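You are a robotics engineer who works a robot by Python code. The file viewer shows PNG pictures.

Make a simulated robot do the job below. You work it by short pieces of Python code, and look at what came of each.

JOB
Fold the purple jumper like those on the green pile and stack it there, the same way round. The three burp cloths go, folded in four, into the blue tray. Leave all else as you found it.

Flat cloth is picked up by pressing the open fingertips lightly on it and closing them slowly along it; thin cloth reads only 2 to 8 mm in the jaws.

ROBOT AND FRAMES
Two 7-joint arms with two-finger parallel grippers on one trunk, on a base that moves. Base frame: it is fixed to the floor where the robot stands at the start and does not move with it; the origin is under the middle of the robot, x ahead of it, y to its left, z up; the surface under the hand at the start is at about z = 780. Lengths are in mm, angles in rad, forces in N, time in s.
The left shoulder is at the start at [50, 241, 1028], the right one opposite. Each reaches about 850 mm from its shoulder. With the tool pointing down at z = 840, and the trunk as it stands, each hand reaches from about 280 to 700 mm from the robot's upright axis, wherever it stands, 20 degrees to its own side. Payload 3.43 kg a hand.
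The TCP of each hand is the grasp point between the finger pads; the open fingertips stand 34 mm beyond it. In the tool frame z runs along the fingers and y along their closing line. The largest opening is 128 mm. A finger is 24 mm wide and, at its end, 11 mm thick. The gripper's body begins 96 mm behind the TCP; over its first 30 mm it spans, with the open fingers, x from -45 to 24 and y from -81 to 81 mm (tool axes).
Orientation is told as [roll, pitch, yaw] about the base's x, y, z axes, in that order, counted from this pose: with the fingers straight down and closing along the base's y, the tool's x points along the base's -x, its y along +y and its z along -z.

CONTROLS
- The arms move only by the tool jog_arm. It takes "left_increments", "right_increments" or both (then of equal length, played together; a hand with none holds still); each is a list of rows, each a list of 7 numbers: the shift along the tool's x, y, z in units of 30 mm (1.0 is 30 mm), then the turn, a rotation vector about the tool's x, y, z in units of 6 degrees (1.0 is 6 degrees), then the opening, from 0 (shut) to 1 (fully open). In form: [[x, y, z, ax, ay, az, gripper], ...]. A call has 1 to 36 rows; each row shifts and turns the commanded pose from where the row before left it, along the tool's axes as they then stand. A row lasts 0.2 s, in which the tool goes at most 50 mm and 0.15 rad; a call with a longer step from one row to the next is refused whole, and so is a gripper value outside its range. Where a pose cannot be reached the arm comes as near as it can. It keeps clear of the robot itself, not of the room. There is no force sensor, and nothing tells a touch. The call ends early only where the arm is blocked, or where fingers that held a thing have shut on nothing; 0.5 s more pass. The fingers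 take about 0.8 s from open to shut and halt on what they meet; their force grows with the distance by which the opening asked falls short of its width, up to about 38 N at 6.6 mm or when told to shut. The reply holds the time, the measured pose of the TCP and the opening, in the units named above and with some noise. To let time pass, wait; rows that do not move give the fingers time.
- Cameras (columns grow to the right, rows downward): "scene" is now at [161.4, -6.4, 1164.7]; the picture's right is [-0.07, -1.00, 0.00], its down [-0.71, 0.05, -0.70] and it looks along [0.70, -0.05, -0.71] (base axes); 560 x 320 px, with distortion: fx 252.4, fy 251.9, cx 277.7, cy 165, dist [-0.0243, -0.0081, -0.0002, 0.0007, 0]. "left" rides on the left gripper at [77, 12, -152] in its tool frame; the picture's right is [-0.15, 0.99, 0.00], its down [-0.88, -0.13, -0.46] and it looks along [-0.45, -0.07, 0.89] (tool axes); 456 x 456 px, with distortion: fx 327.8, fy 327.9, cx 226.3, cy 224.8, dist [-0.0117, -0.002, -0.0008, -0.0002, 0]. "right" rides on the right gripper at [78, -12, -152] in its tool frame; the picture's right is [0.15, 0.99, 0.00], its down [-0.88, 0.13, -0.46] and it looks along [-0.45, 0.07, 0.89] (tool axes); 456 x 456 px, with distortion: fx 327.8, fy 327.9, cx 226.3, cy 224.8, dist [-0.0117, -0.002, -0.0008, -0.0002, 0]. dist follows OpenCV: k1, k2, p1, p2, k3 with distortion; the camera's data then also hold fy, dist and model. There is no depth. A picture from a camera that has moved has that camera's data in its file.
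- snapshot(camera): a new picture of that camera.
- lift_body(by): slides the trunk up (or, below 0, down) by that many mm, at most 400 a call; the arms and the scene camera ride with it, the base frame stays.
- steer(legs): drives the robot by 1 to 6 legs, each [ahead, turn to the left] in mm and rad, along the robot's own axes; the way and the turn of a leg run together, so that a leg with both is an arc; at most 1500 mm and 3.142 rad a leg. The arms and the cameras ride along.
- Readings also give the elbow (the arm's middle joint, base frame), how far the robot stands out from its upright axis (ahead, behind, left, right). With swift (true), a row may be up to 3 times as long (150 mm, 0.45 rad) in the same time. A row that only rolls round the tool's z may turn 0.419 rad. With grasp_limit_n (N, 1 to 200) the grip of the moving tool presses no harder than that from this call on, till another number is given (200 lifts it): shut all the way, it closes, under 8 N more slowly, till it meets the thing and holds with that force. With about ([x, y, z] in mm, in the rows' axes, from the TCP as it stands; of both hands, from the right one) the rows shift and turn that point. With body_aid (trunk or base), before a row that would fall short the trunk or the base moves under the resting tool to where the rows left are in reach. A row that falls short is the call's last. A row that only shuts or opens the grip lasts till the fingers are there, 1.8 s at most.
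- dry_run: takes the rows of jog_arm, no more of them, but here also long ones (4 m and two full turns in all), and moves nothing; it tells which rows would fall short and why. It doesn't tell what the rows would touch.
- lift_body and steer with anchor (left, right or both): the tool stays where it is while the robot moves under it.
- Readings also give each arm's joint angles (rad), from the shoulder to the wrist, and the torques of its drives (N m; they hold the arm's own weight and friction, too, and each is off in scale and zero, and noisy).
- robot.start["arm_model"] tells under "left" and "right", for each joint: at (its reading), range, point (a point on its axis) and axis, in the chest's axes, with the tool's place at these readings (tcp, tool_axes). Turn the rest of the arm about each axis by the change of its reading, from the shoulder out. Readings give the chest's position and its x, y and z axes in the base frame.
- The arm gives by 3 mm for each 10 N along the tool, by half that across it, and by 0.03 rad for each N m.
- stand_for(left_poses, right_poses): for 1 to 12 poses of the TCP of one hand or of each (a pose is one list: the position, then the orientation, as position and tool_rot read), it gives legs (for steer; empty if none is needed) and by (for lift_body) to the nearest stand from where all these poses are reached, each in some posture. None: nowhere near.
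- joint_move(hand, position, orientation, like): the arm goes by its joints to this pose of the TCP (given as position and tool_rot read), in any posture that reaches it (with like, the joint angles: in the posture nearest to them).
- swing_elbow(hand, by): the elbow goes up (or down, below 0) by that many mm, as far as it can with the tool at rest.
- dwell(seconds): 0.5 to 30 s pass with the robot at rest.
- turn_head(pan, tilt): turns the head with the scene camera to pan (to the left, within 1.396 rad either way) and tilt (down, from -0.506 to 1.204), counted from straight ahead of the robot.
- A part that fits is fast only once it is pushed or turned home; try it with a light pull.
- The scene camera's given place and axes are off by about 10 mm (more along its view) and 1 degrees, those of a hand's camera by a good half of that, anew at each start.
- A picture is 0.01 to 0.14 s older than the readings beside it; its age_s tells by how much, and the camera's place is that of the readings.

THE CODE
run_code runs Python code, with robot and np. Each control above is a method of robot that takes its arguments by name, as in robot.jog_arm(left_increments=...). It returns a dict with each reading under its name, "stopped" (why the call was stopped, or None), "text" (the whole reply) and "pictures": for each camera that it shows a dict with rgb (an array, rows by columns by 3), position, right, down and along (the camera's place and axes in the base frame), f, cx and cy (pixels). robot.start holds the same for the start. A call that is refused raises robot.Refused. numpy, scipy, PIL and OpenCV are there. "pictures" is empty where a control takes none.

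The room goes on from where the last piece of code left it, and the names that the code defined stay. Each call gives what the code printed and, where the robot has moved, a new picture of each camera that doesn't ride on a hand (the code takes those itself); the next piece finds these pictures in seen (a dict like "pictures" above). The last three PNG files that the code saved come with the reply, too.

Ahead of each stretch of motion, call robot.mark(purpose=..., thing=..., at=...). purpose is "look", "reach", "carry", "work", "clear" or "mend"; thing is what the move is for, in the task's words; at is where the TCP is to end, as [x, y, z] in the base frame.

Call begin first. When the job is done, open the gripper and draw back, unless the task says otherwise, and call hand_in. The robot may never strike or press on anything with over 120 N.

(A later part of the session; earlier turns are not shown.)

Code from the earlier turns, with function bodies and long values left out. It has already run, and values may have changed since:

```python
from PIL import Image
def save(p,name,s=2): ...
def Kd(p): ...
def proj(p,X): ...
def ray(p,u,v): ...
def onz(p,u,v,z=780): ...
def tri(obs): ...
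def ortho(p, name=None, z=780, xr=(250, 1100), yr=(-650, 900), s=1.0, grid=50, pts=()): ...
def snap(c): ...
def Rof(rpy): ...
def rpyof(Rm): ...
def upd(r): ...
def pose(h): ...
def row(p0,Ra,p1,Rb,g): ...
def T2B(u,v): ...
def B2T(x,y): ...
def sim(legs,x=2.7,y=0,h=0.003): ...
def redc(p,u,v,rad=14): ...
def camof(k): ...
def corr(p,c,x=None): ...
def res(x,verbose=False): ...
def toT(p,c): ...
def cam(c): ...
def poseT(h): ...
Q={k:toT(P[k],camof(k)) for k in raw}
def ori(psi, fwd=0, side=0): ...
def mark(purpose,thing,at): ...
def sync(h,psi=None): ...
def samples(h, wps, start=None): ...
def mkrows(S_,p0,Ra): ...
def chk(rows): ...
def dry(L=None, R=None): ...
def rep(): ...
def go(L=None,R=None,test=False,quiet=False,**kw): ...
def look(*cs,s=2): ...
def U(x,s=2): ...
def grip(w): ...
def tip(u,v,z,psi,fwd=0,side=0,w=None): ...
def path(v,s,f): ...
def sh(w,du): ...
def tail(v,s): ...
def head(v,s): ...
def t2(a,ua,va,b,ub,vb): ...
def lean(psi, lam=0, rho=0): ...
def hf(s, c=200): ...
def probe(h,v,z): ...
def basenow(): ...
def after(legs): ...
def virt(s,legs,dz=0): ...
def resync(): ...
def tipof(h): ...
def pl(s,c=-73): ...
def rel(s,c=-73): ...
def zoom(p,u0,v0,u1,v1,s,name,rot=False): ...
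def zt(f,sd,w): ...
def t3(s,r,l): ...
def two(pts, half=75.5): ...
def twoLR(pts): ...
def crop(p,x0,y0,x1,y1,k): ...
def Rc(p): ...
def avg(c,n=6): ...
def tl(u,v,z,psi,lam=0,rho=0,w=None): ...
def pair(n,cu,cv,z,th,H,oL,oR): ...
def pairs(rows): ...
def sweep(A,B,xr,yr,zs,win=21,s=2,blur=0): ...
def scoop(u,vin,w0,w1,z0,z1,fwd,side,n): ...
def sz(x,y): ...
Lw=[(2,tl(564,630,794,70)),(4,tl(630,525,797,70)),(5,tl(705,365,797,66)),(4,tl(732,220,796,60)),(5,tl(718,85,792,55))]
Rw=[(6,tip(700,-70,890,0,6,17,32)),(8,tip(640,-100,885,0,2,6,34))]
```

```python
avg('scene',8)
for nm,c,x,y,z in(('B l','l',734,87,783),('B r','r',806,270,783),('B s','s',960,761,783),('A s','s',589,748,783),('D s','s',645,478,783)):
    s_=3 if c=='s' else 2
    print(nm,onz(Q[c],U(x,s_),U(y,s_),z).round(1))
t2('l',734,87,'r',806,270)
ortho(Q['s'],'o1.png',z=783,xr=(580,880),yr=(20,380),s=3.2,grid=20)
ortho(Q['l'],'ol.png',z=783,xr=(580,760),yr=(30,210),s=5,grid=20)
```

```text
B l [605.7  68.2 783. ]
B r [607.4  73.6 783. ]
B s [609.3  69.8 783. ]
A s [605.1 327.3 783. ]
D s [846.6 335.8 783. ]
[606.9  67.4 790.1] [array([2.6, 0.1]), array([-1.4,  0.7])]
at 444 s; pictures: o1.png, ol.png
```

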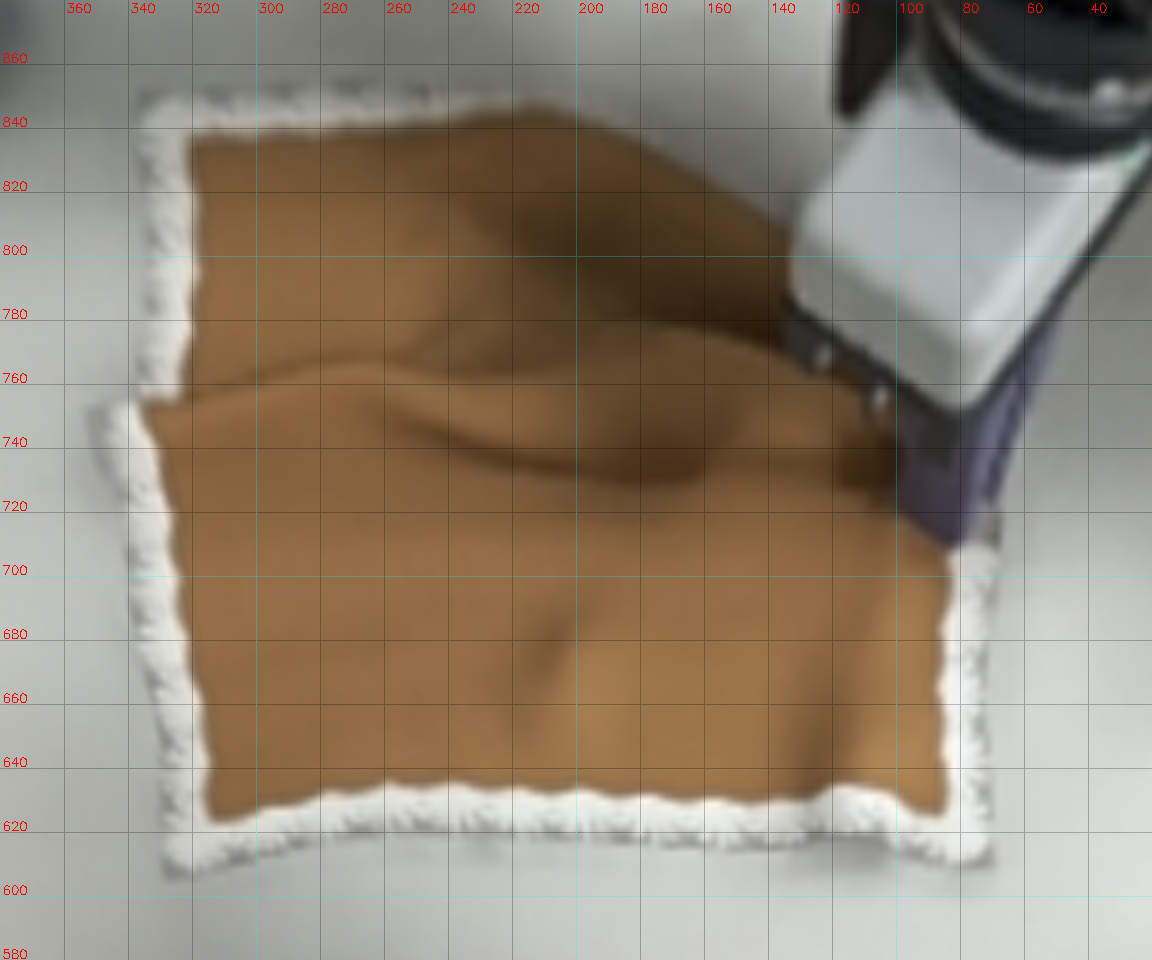

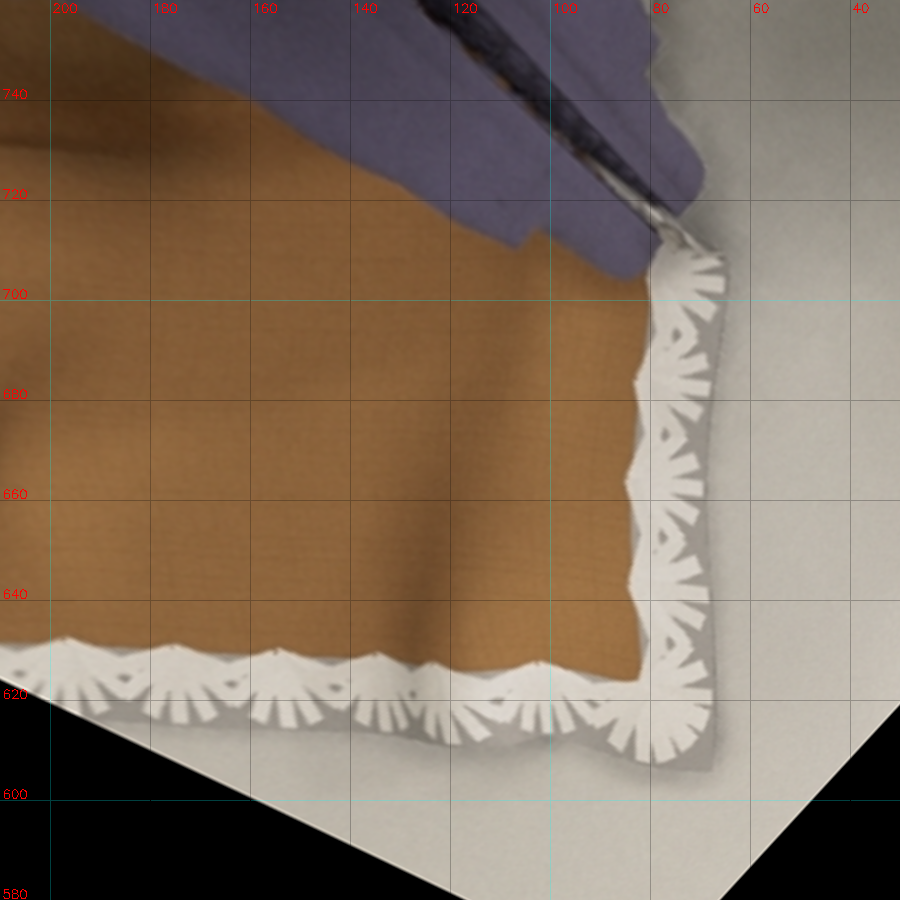

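```python
Lw=[(3,tl(717,79,793,55,0,0,22)),(2,tl(714,80,830,52,0,0,28)),(4,tip(680,170,862,30,0,0,32)),(4,tip(635,285,850,6,0,0,34)),(2,tip(622,307,815,0,0,0,34))]
Rw=[(7,tip(636,-85,882,0,2,6,34)),(6,tip(624,60,850,0,0,1,34)),(2,tip(622,88,815,0,0,0,34))]
go(L=Lw,R=Rw,test=True)
for uh,fh,sd_ in ((650,6,10),(655,10,10),(640,4,12),(660,10,10)):
    P=[pair(1,622,198,781,90,104,(0,0,0),(0,0,0)),pair(1,630,185,900,90,100,(0,2,-6),(0,2,6)),pair(1,uh,162,1062,90,100,(0,fh,-sd_),(0,fh,sd_)),pair(1,740,160,950,90,100,(0,6,-8),(0,6,8)),pair(1,808,160,897,90,100,(0,2,-6),(0,2,6)),pair(1,697,160,797,90,100,(0,0,-5),(0,0,5))]
    print(uh,fh,end=' '); dry(L=[Lw[2][1],Lw[-1][1]]+[p[0][1] for p in P],R=[Rw[0][1],Rw[-1][1]]+[p[1][1] for p in P])
```

```text
rows 15 {'left': (np.float64(35.5), np.float64(0.117)), 'right': (np.float64(32.6), np.float64(0.021))}
every row is in reach
650 6 every row is in reach
655 10 every row is in reach
640 4 every row is in reach
660 10 every row is in reach
at 444 s; pictures: scene
```

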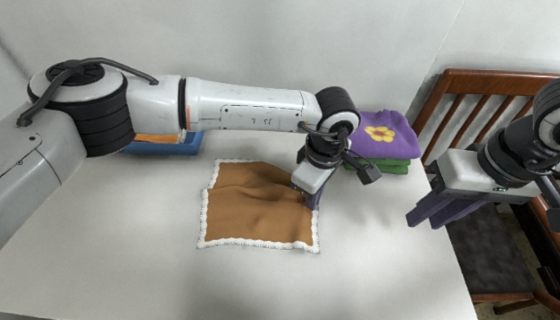

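```python
mark('reach','brown burp cloth',(622,307,781))
go(L=Lw,R=Rw)
look('scene','left','right')
a=ortho(Q['l'],None,z=783,xr=(570,690),yr=(250,370),s=5,grid=10,pts=[(622,307)])
b=ortho(Q['r'],None,z=783,xr=(570,690),yr=(30,150),s=5,grid=10,pts=[(622,88)])
Image.fromarray(np.hstack([a,b])).save('o1.png')
```

```text
left [621.5 307.1 849.5] err [-0.5  0.1  0.5] [ 0.1 -0.1 -0.1] w 35.2 q [1.524, 0.777, -1.857, 2.189, -1.789, 1.333, -1.7] tq [11.42, 1.31, 6.19, 0.23] elb [ 565.  592. 1161.]
right [621.6  88.2 849.5] err [-0.4  0.2  0.5] [0.1 0.2 0.1] w 33.2 q [1.487, 0.433, -1.798, 2.032, -1.754, 1.37, -1.518] tq [12.97, 2.55, 5.87, 0.36] elb [ 618. -206. 1149.]
chest [ 280.6  148.  1177. ] t 447.9
at 448 s; pictures: scene, left.png, right.png, o1.png
```

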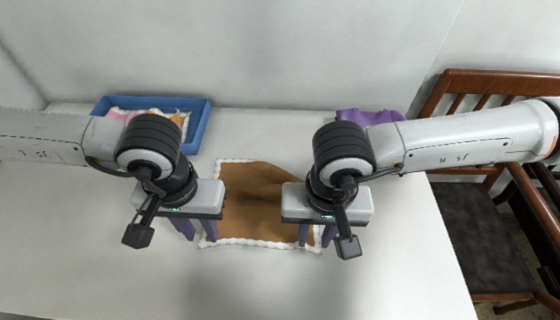

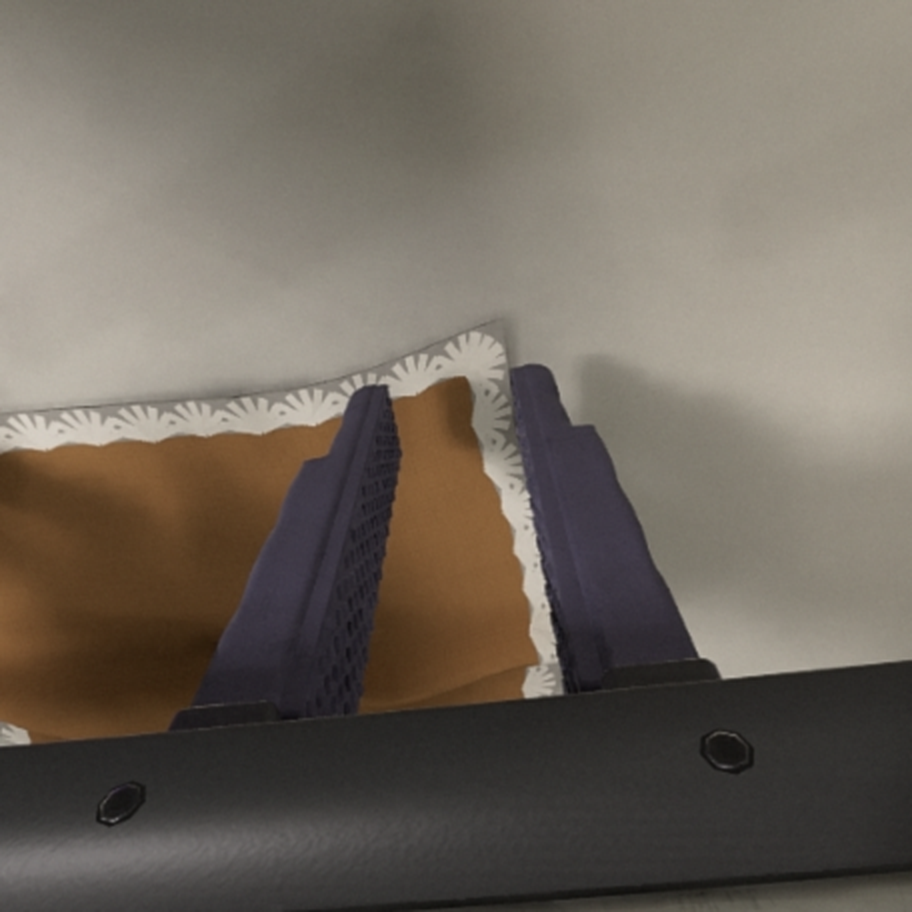

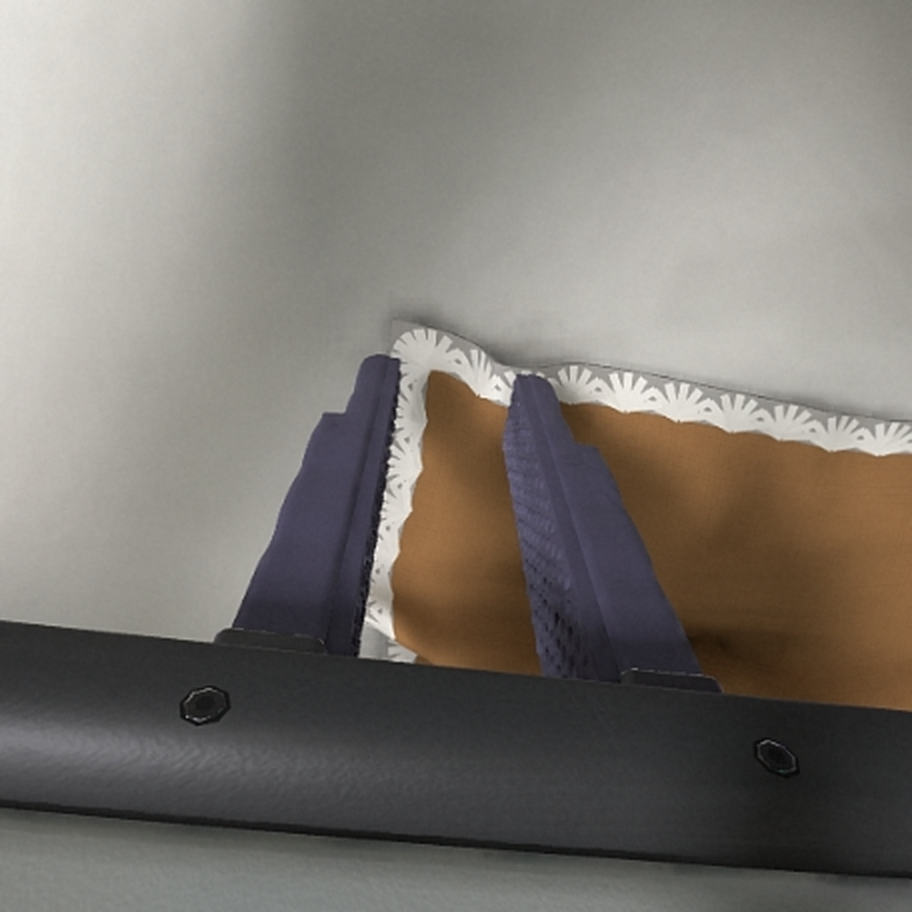

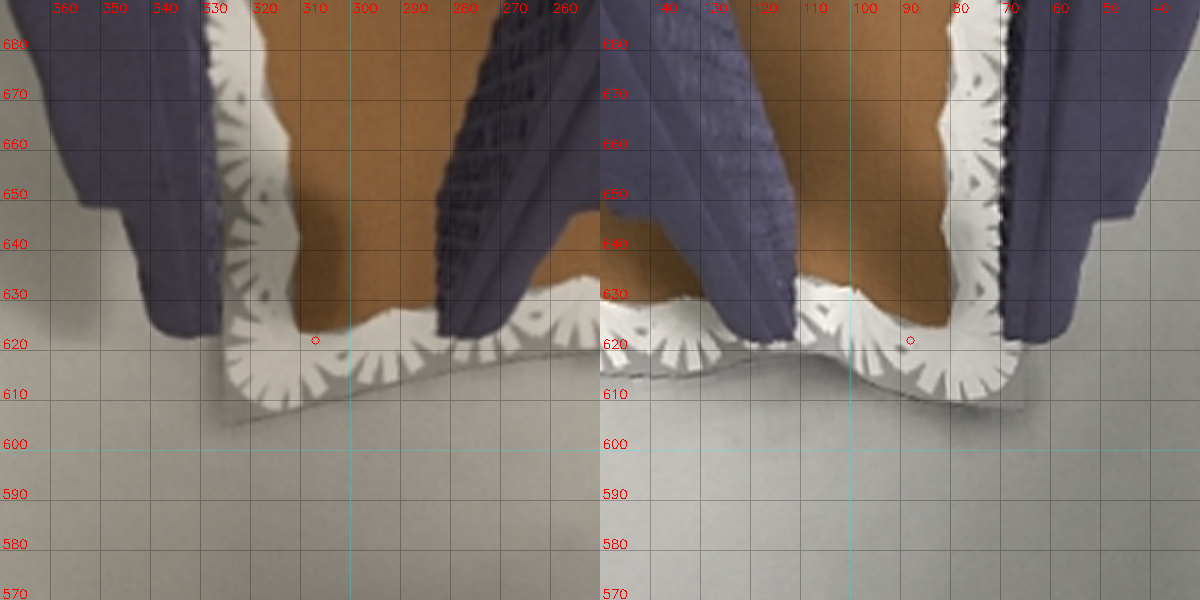

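```python
mark('work','brown burp cloth',(623,297,781))
L=[(3,tip(623,306,781,0,0,0,34)),(1,tip(623,306,781,0,0,0,34)),(6,tip(623,297,781,0,0,0,0))]
R=[(3,tip(624,85,781,0,0,0,34)),(1,tip(624,85,781,0,0,0,34)),(6,tip(624,94,781,0,0,0,0))]
go(L=L,R=R)
look('left','right')
```

```text
left [622.7 296.7 815.8] err [-0.3 -0.3  0.8] [ 0.1 -0.1 -0.1] w 2.2 q [1.449, 0.721, -1.888, 2.129, -1.871, 1.29, -1.676] tq [10.65, 1.69, 5.82, 0.87] elb [ 573.  579. 1141.]
right [624.5  93.6 816.2] err [ 0.5 -0.4  1.2] [-0.   0.1  0.1] w 2.5 q [1.424, 0.401, -1.84, 1.97, -1.826, 1.328, -1.525] tq [11.88, 1.39, 5.14, 0.65] elb [ 620. -197. 1129.]
chest [ 280.4  148.  1177.1] t 455.8
at 456 s; pictures: scene, left.png, right.png
```

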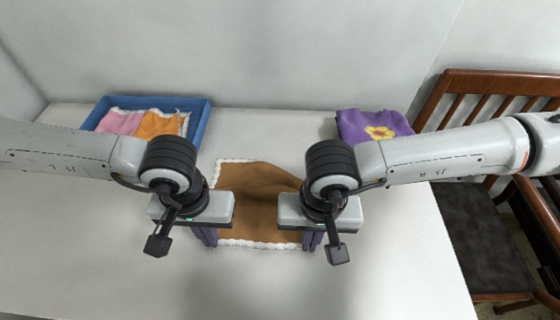

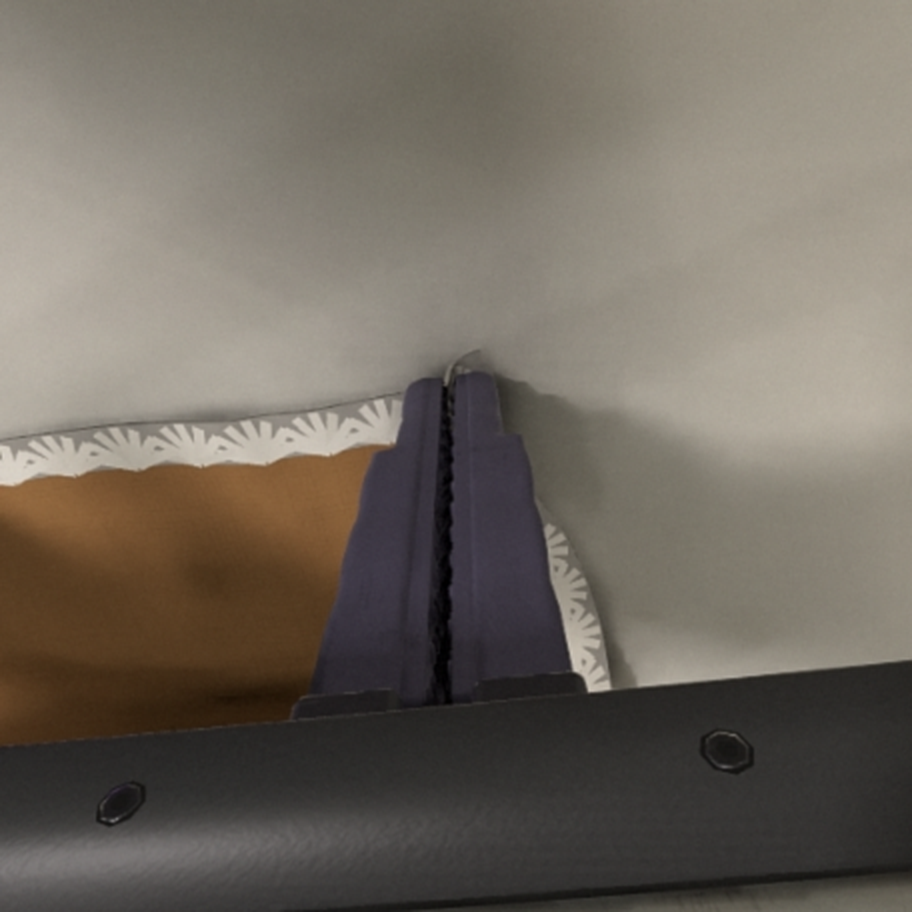

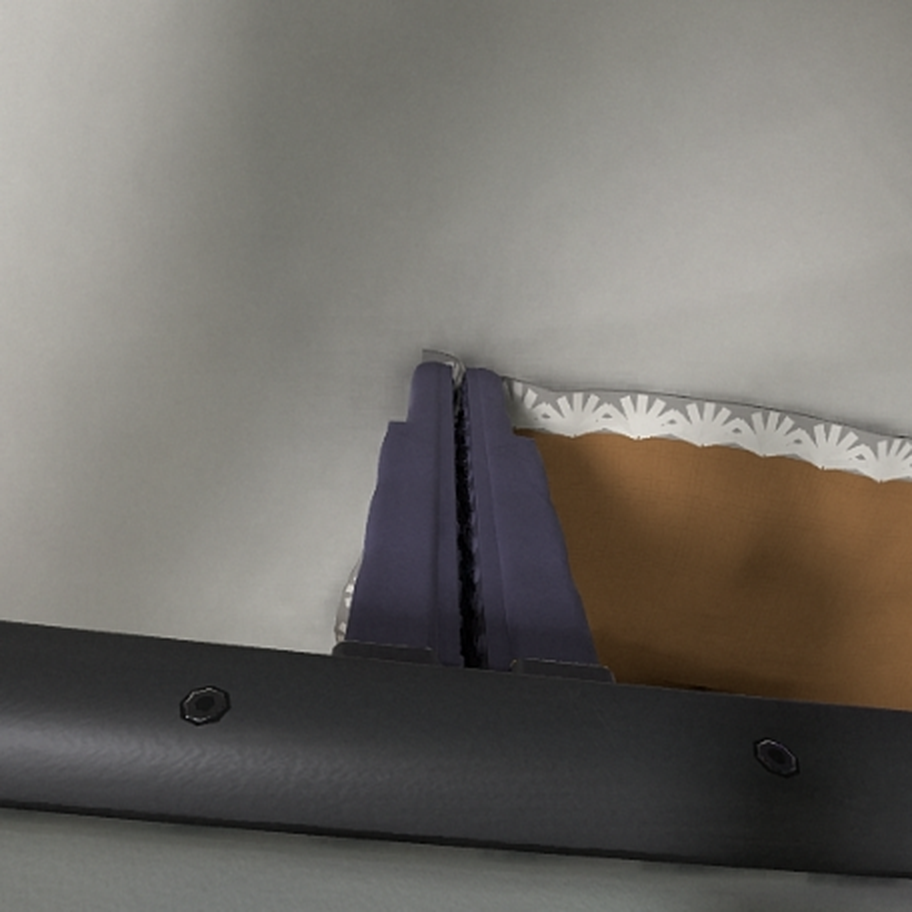

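```python
mark('work','brown burp cloth',(650,160,1062))
kw=pairs([(2,624,193,805,90,101.3,(0,0,-1),(0,0,1)),(3,630,180,900,90,101,(0,2,-5),(0,2,5)),(3,642,167,1000,90,101,(0,4,-8),(0,4,8)),(3,650,160,1064,90,101,(0,6,-10),(0,6,10))])
go(**kw)
look('scene','left','right')
```

```text
left [ 646.3  266.1 1098.1] err [-0.2 -0.8  0.8] [ 0.4 -0.1 -0.2] w 2.2 q [1.927, 0.77, -1.429, 2.101, -1.222, 1.581, -1.751] tq [10.56, 0.53, 6.43, -3.03] elb [ 552.  590. 1263.]
right [ 646.7   53.  1098.3] err [ 0.3 -0.1  1. ] [-0.1  0.2 -0.1] w 2.5 q [1.874, 0.686, -1.375, 2.07, -1.25, 1.604, -1.691] tq [12.19, 1.74, 5.33, -2.87] elb [ 570. -275. 1257.]
chest [ 280.7  148.1 1178.1] t 458.5
at 460 s; pictures: scene, scene.png, left.png, right.png
```

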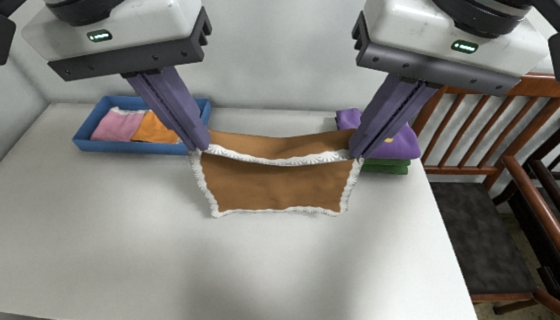

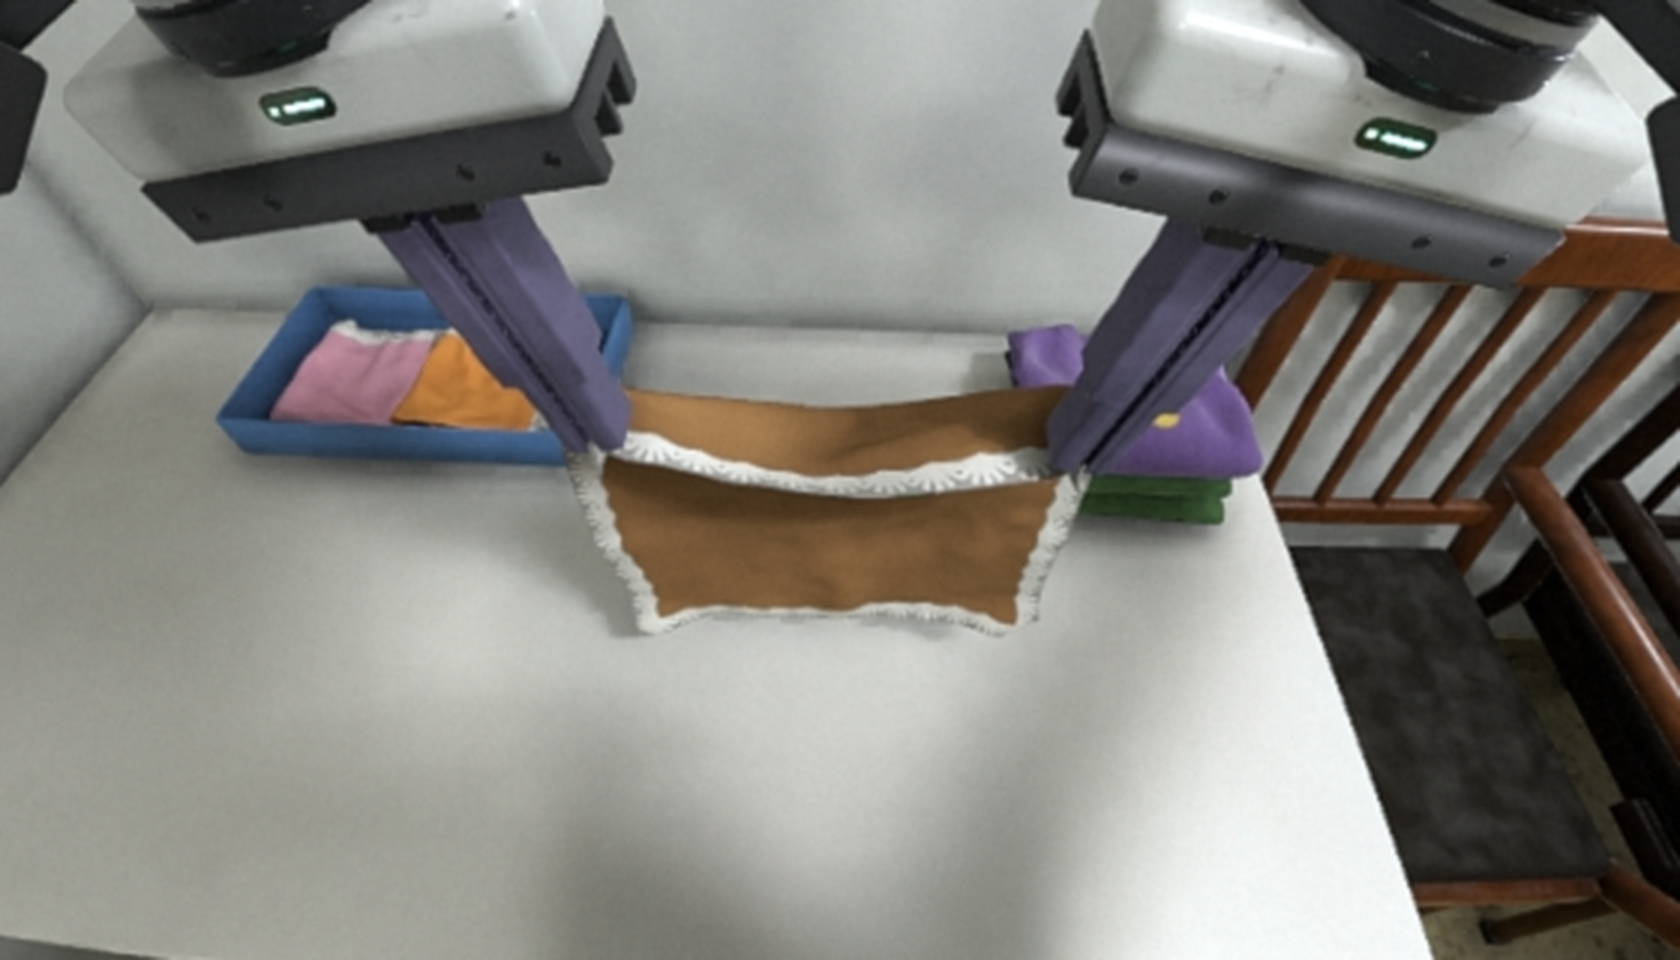

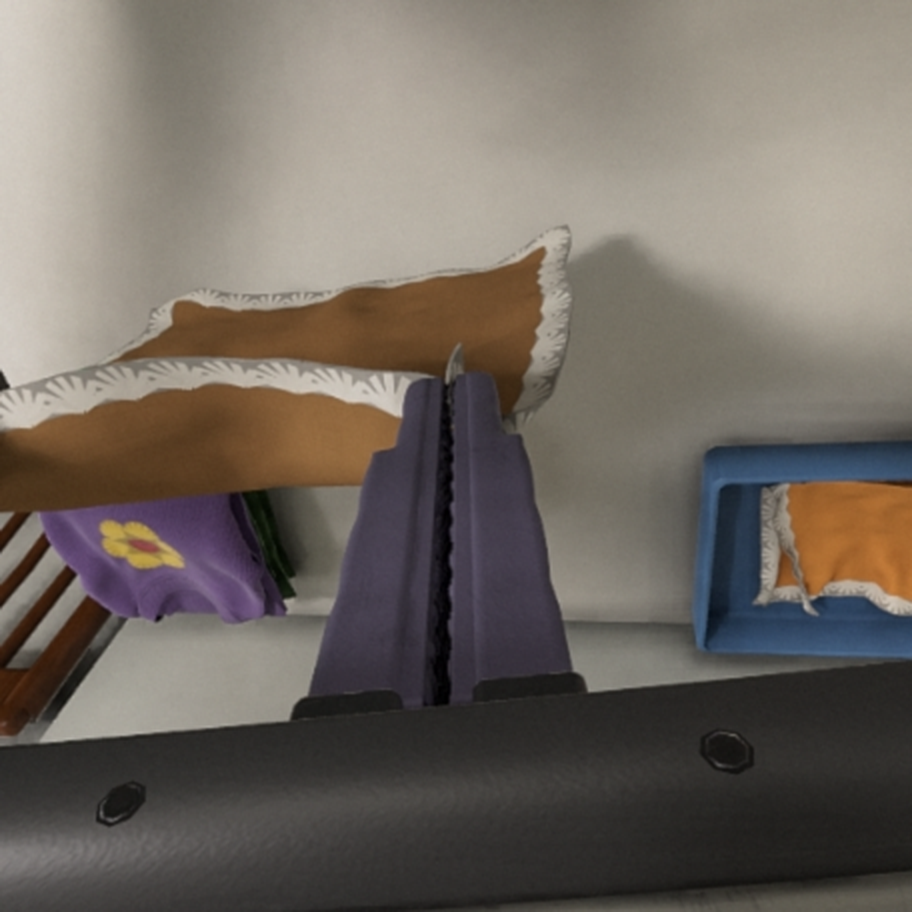

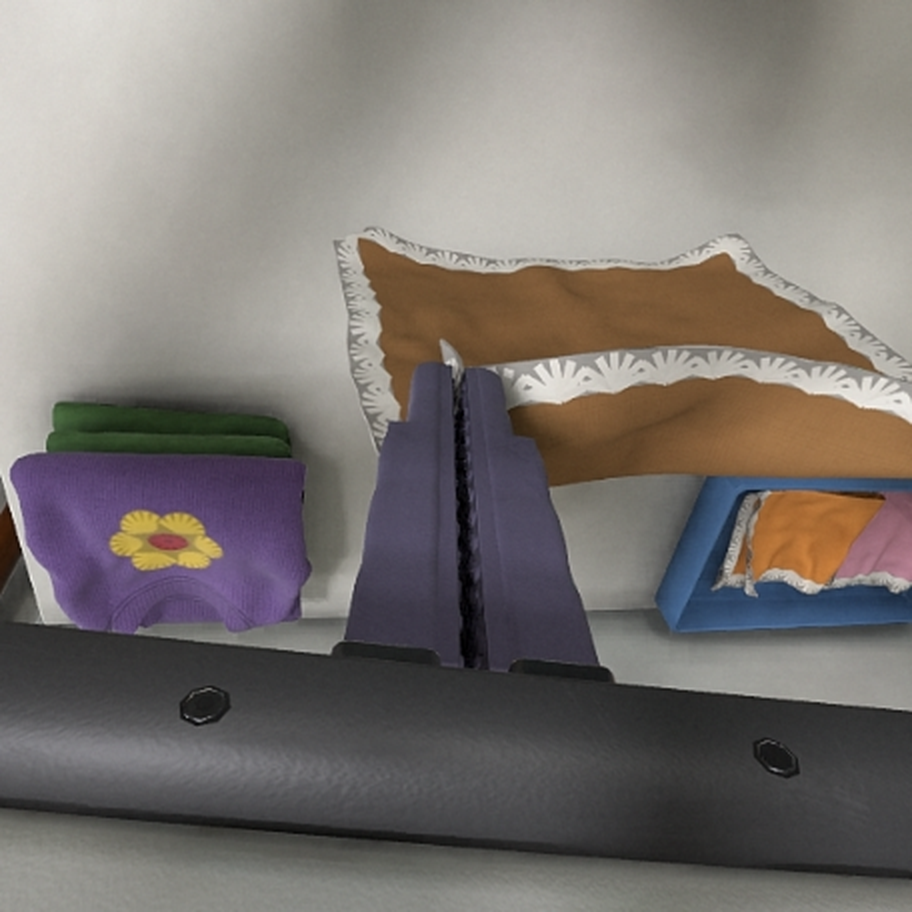

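```python
print('D'); t3((641,634),(738,233),(569,225)) if False else None
t2('l',569,225,'r',738,233); t2('s',641,634,'l',569,225)
print('C'); t2('l',153,309,'r',333,241); t2('s',1038,620,'r',333,241)
print('C2'); t2('l',205,288,'r',373,226); t2('s',1005,634,'r',373,226)
print('mid'); t2('s',820,614,'l',380,281); t2('s',820,614,'r',550,259)
avg('scene',4); zoom(Q['s'],180,120,380,230,7,'zs.png')
```

```text
D
[651.1 291.1 836.4] [array([-0.9, -8. ]), array([-1.1,  6.9])]
[659.1 290.4 849.6] [array([-0.9,  1.1]), array([-1.3,  2.3])]
C
[670.7  25.3 866.1] [array([-1.5, -5.6]), array([0.2, 6.7])]
[663.4  28.  881.2] [array([2. , 2.4]), array([3.2, 4.6])]
C2
[668.4  49.2 838.5] [array([-1.6, -5.9]), array([0.1, 6.8])]
[654.5  49.  877.5] [array([1.9, 2.5]), array([3. , 4.6])]
mid
[683.  171.7 844.9] [array([-0.6,  1.1]), array([-0.8,  1.9])]
[674.8 165.2 849. ] [array([2.3, 3.9]), array([3.5, 6.4])]
at 461 s; pictures: zs.png
```

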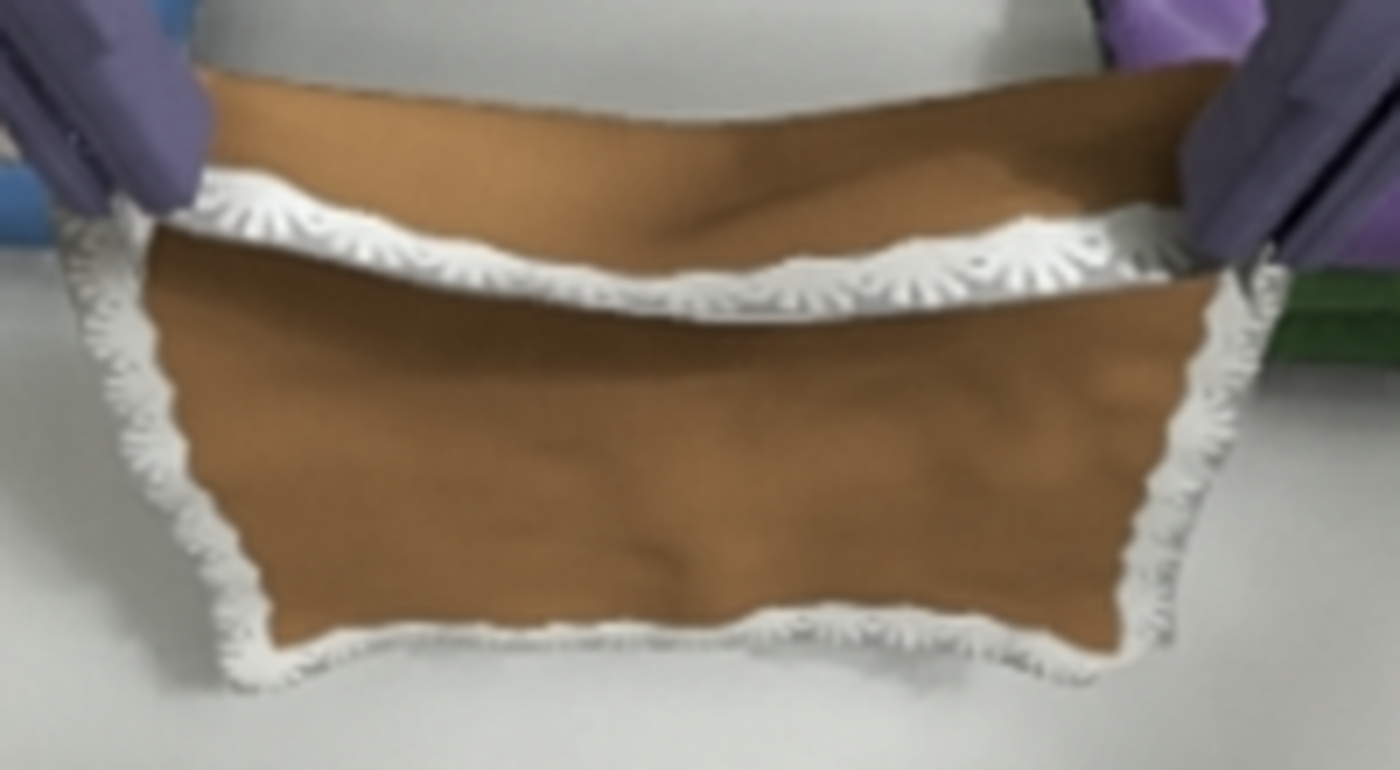

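```python
mark('work','brown burp cloth',(790,160,897))
kw=pairs([(3,657,160,1003,90,101,(0,4,-9),(0,4,9)),(3,718,160,950,90,101,(0,3,-8),(0,3,8)),(4,788,160,897,90,101,(0,0,-7),(0,0,7))])
go(**kw)
look('scene','left','right')
```

```text
left [787.9 265.1 931.1] err [-0.1 -0.   0.4] [ 0.1 -0.  -0.1] w 2.2 q [1.604, 0.545, -1.658, 1.532, -1.473, 1.401, -2.164] tq [13.99, 1.08, 7.73, -0.58] elb [ 607.  532. 1185.]
right [787.6  54.7 930.9] err [-0.4 -0.1  0.2] [ 0.1  0.1 -0.1] w 2.5 q [1.559, 0.483, -1.595, 1.503, -1.511, 1.435, -2.126] tq [16.45, 2.56, 6.24, -0.85] elb [ 614. -219. 1174.]
chest [ 280.5  148.  1178.2] t 463.6
at 464 s; pictures: scene, scene.png, left.png, right.png
```

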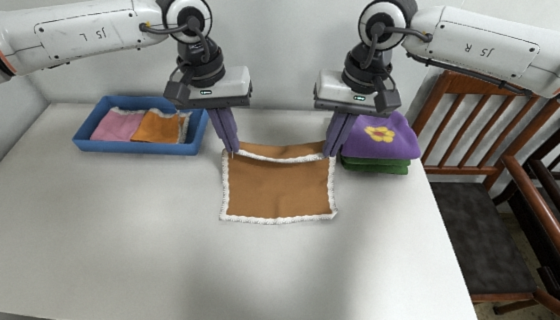

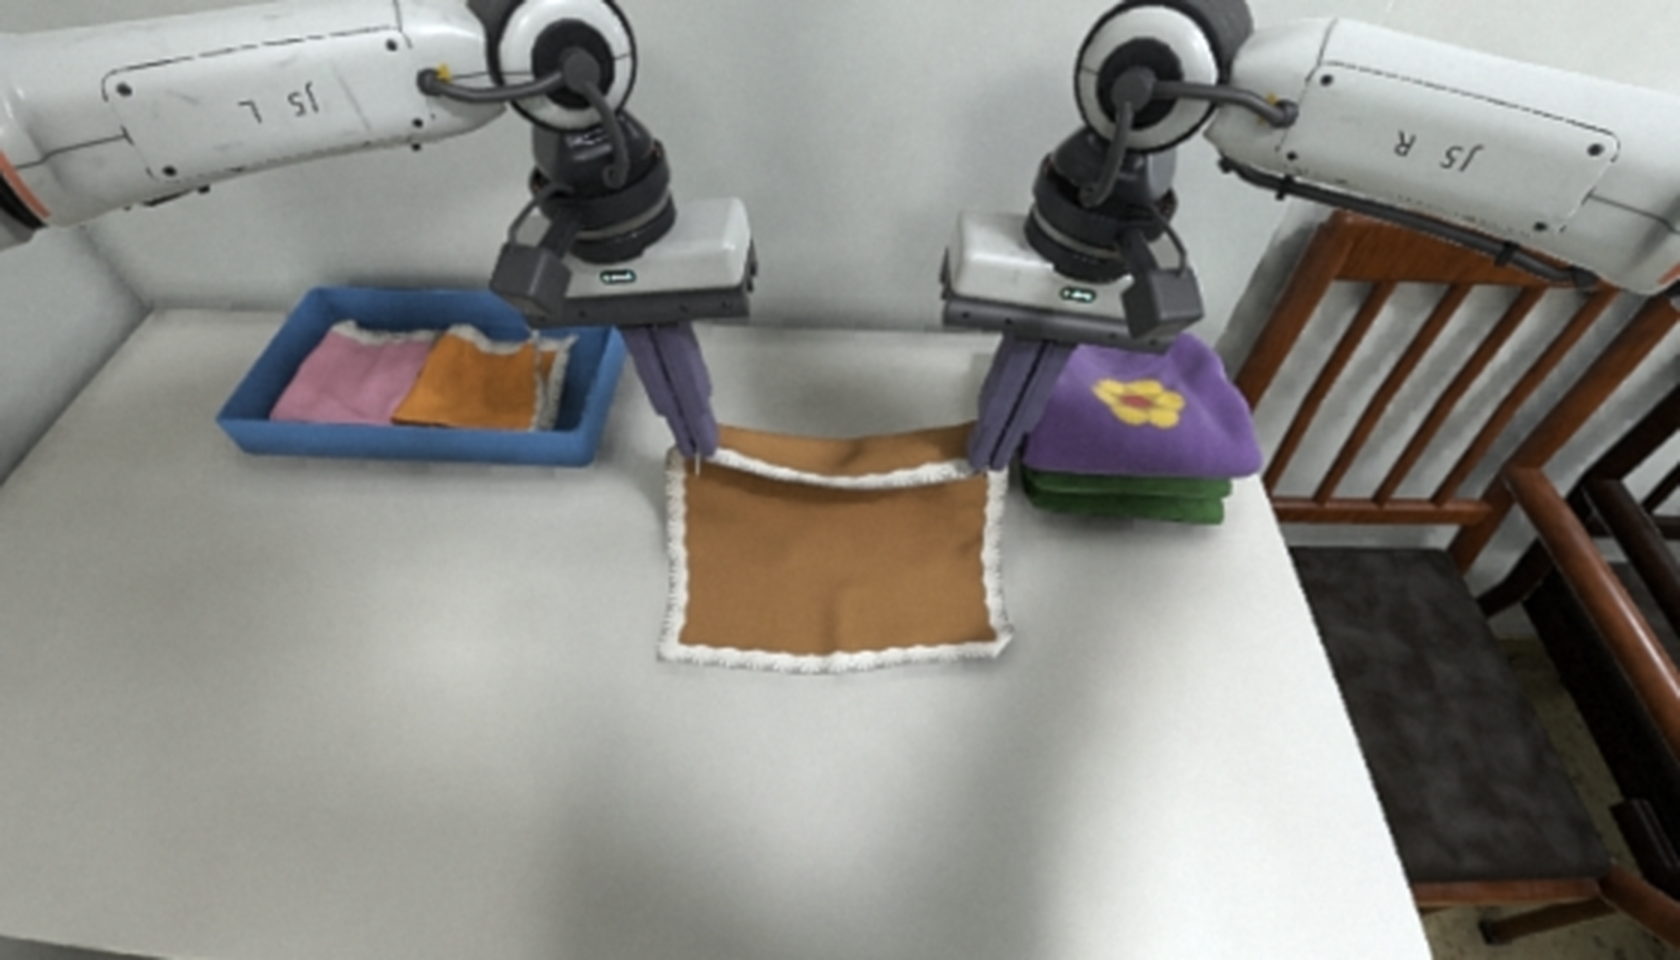

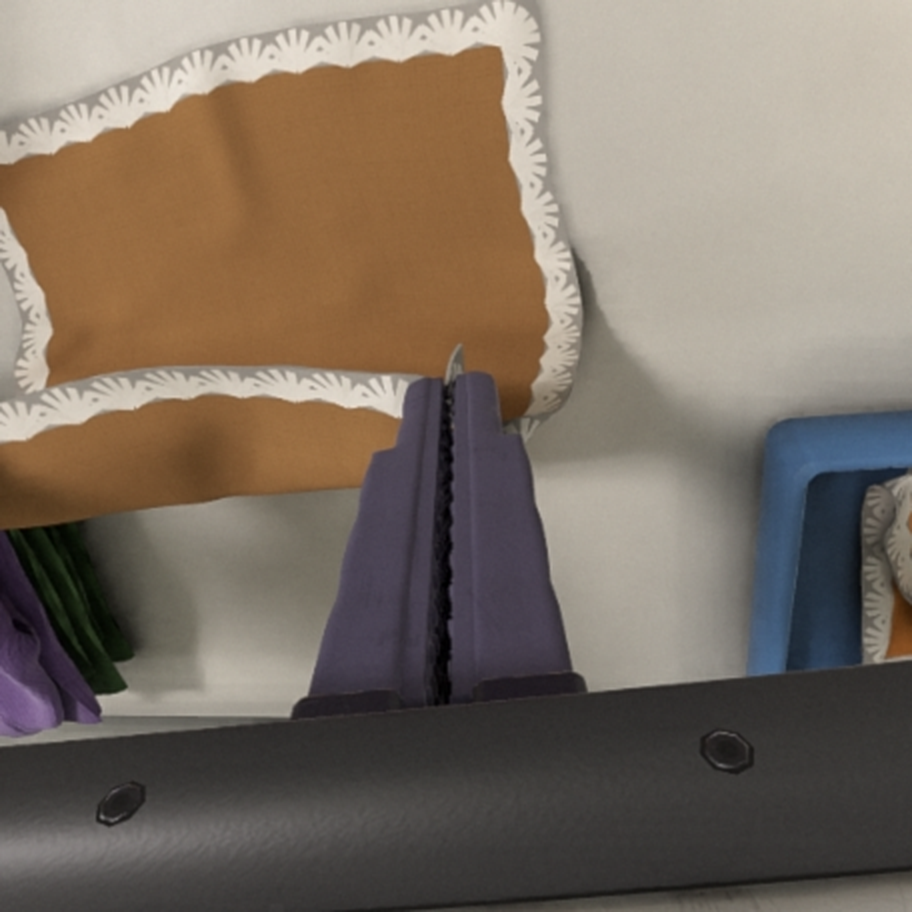

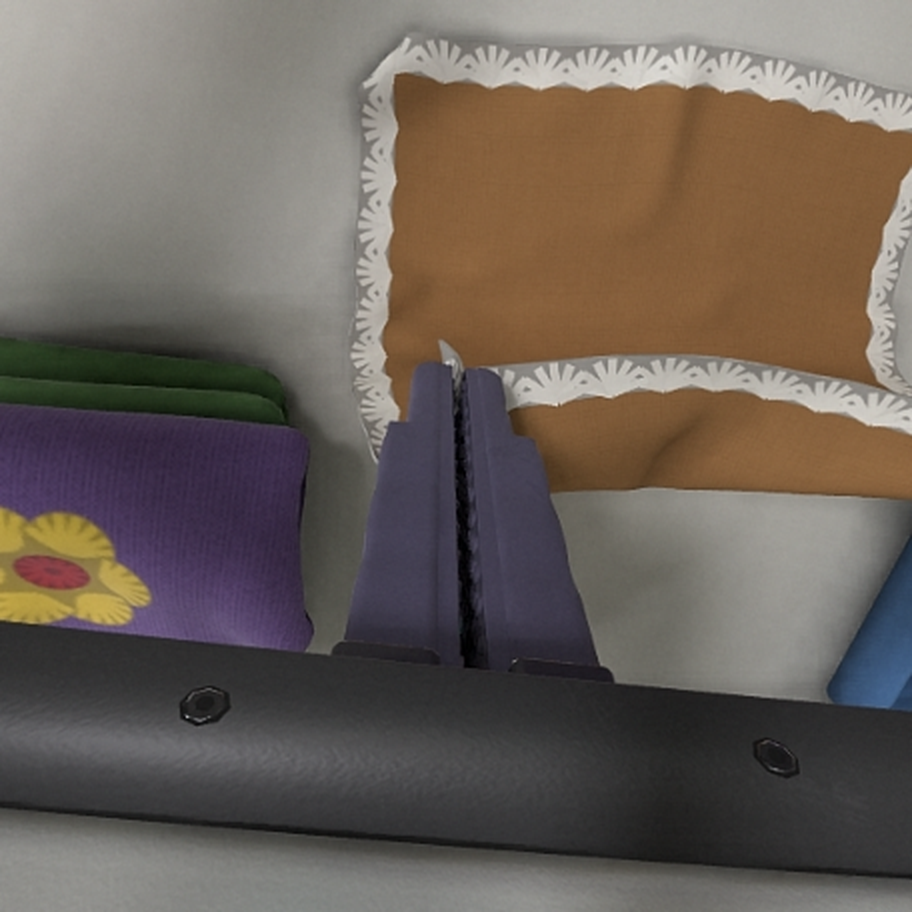

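```python
for nm,c,x,y,z in(('D s','s',659,659,783),('mid s','s',830,673,783),('C s','s',1000,657,783),('C2 s','s',1014,634,790),('D l','l',535,-2,783),('left side','l',575,250,785),('near l','l',400,13,783),('near l2','l',200,50,783),('C r','r',408,36,784),('Cside r','r',360,88,786),('right side','r',355,250,785),('near r','r',550,48,783),('near r2','r',690,42,783)):
    s_=3 if c=='s' else 2
    print(nm,onz(Q[c],U(x,s_),U(y,s_),z).round(1))
```

```text
D s [674.9 291.3 783. ]
mid s [670.3 162.7 783. ]
C s [689.6  35.4 783. ]
C2 s [705.8  24.7 790. ]
D l [674.  293.1 783. ]
left side [767.  302.3 785. ]
near l [670.8 241.8 783. ]
near l2 [670.2 157.9 783. ]
C r [684.8  41.4 784. ]
Cside r [705.1  24.4 786. ]
right side [767.9  26.9 785. ]
near r [680.3  98.4 783. ]
near r2 [669.4 156.4 783. ]
at 464 s; pictures: none, as the robot has not moved
```

```python
mark('work','brown burp cloth',(692,161,797))
kw=pairs([(3,760,160,876,90.5,101,(0,0,-7),(0,0,7)),(3,719,161,832,91.5,101,(0,0,-6),(0,0,6)),(4,693,161,798,92,101,(2,0,-5),(2,0,5))])
go(**kw)
look('scene','left','right')
```

```text
left [689.4 264.5 832.3] err [-0.1 -0.4  0.4] [-0.1  0.1 -0. ] w 2.2 q [1.466, 0.639, -1.808, 1.89, -1.723, 1.229, -1.829] tq [12.24, 2.39, 6.73, 0.2] elb [ 590.  558. 1147.]
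right [696.6  56.6 832.2] err [ 0.1 -0.5  0.3] [-0.   0.2 -0.2] w 2.5 q [1.421, 0.557, -1.747, 1.827, -1.737, 1.276, -1.878] tq [13.8, 1.8, 6.11, 0.15] elb [ 600. -241. 1134.]
chest [ 280.7  147.9 1178.8] t 466.1
at 466 s; pictures: scene, scene.png, left.png, right.png
```

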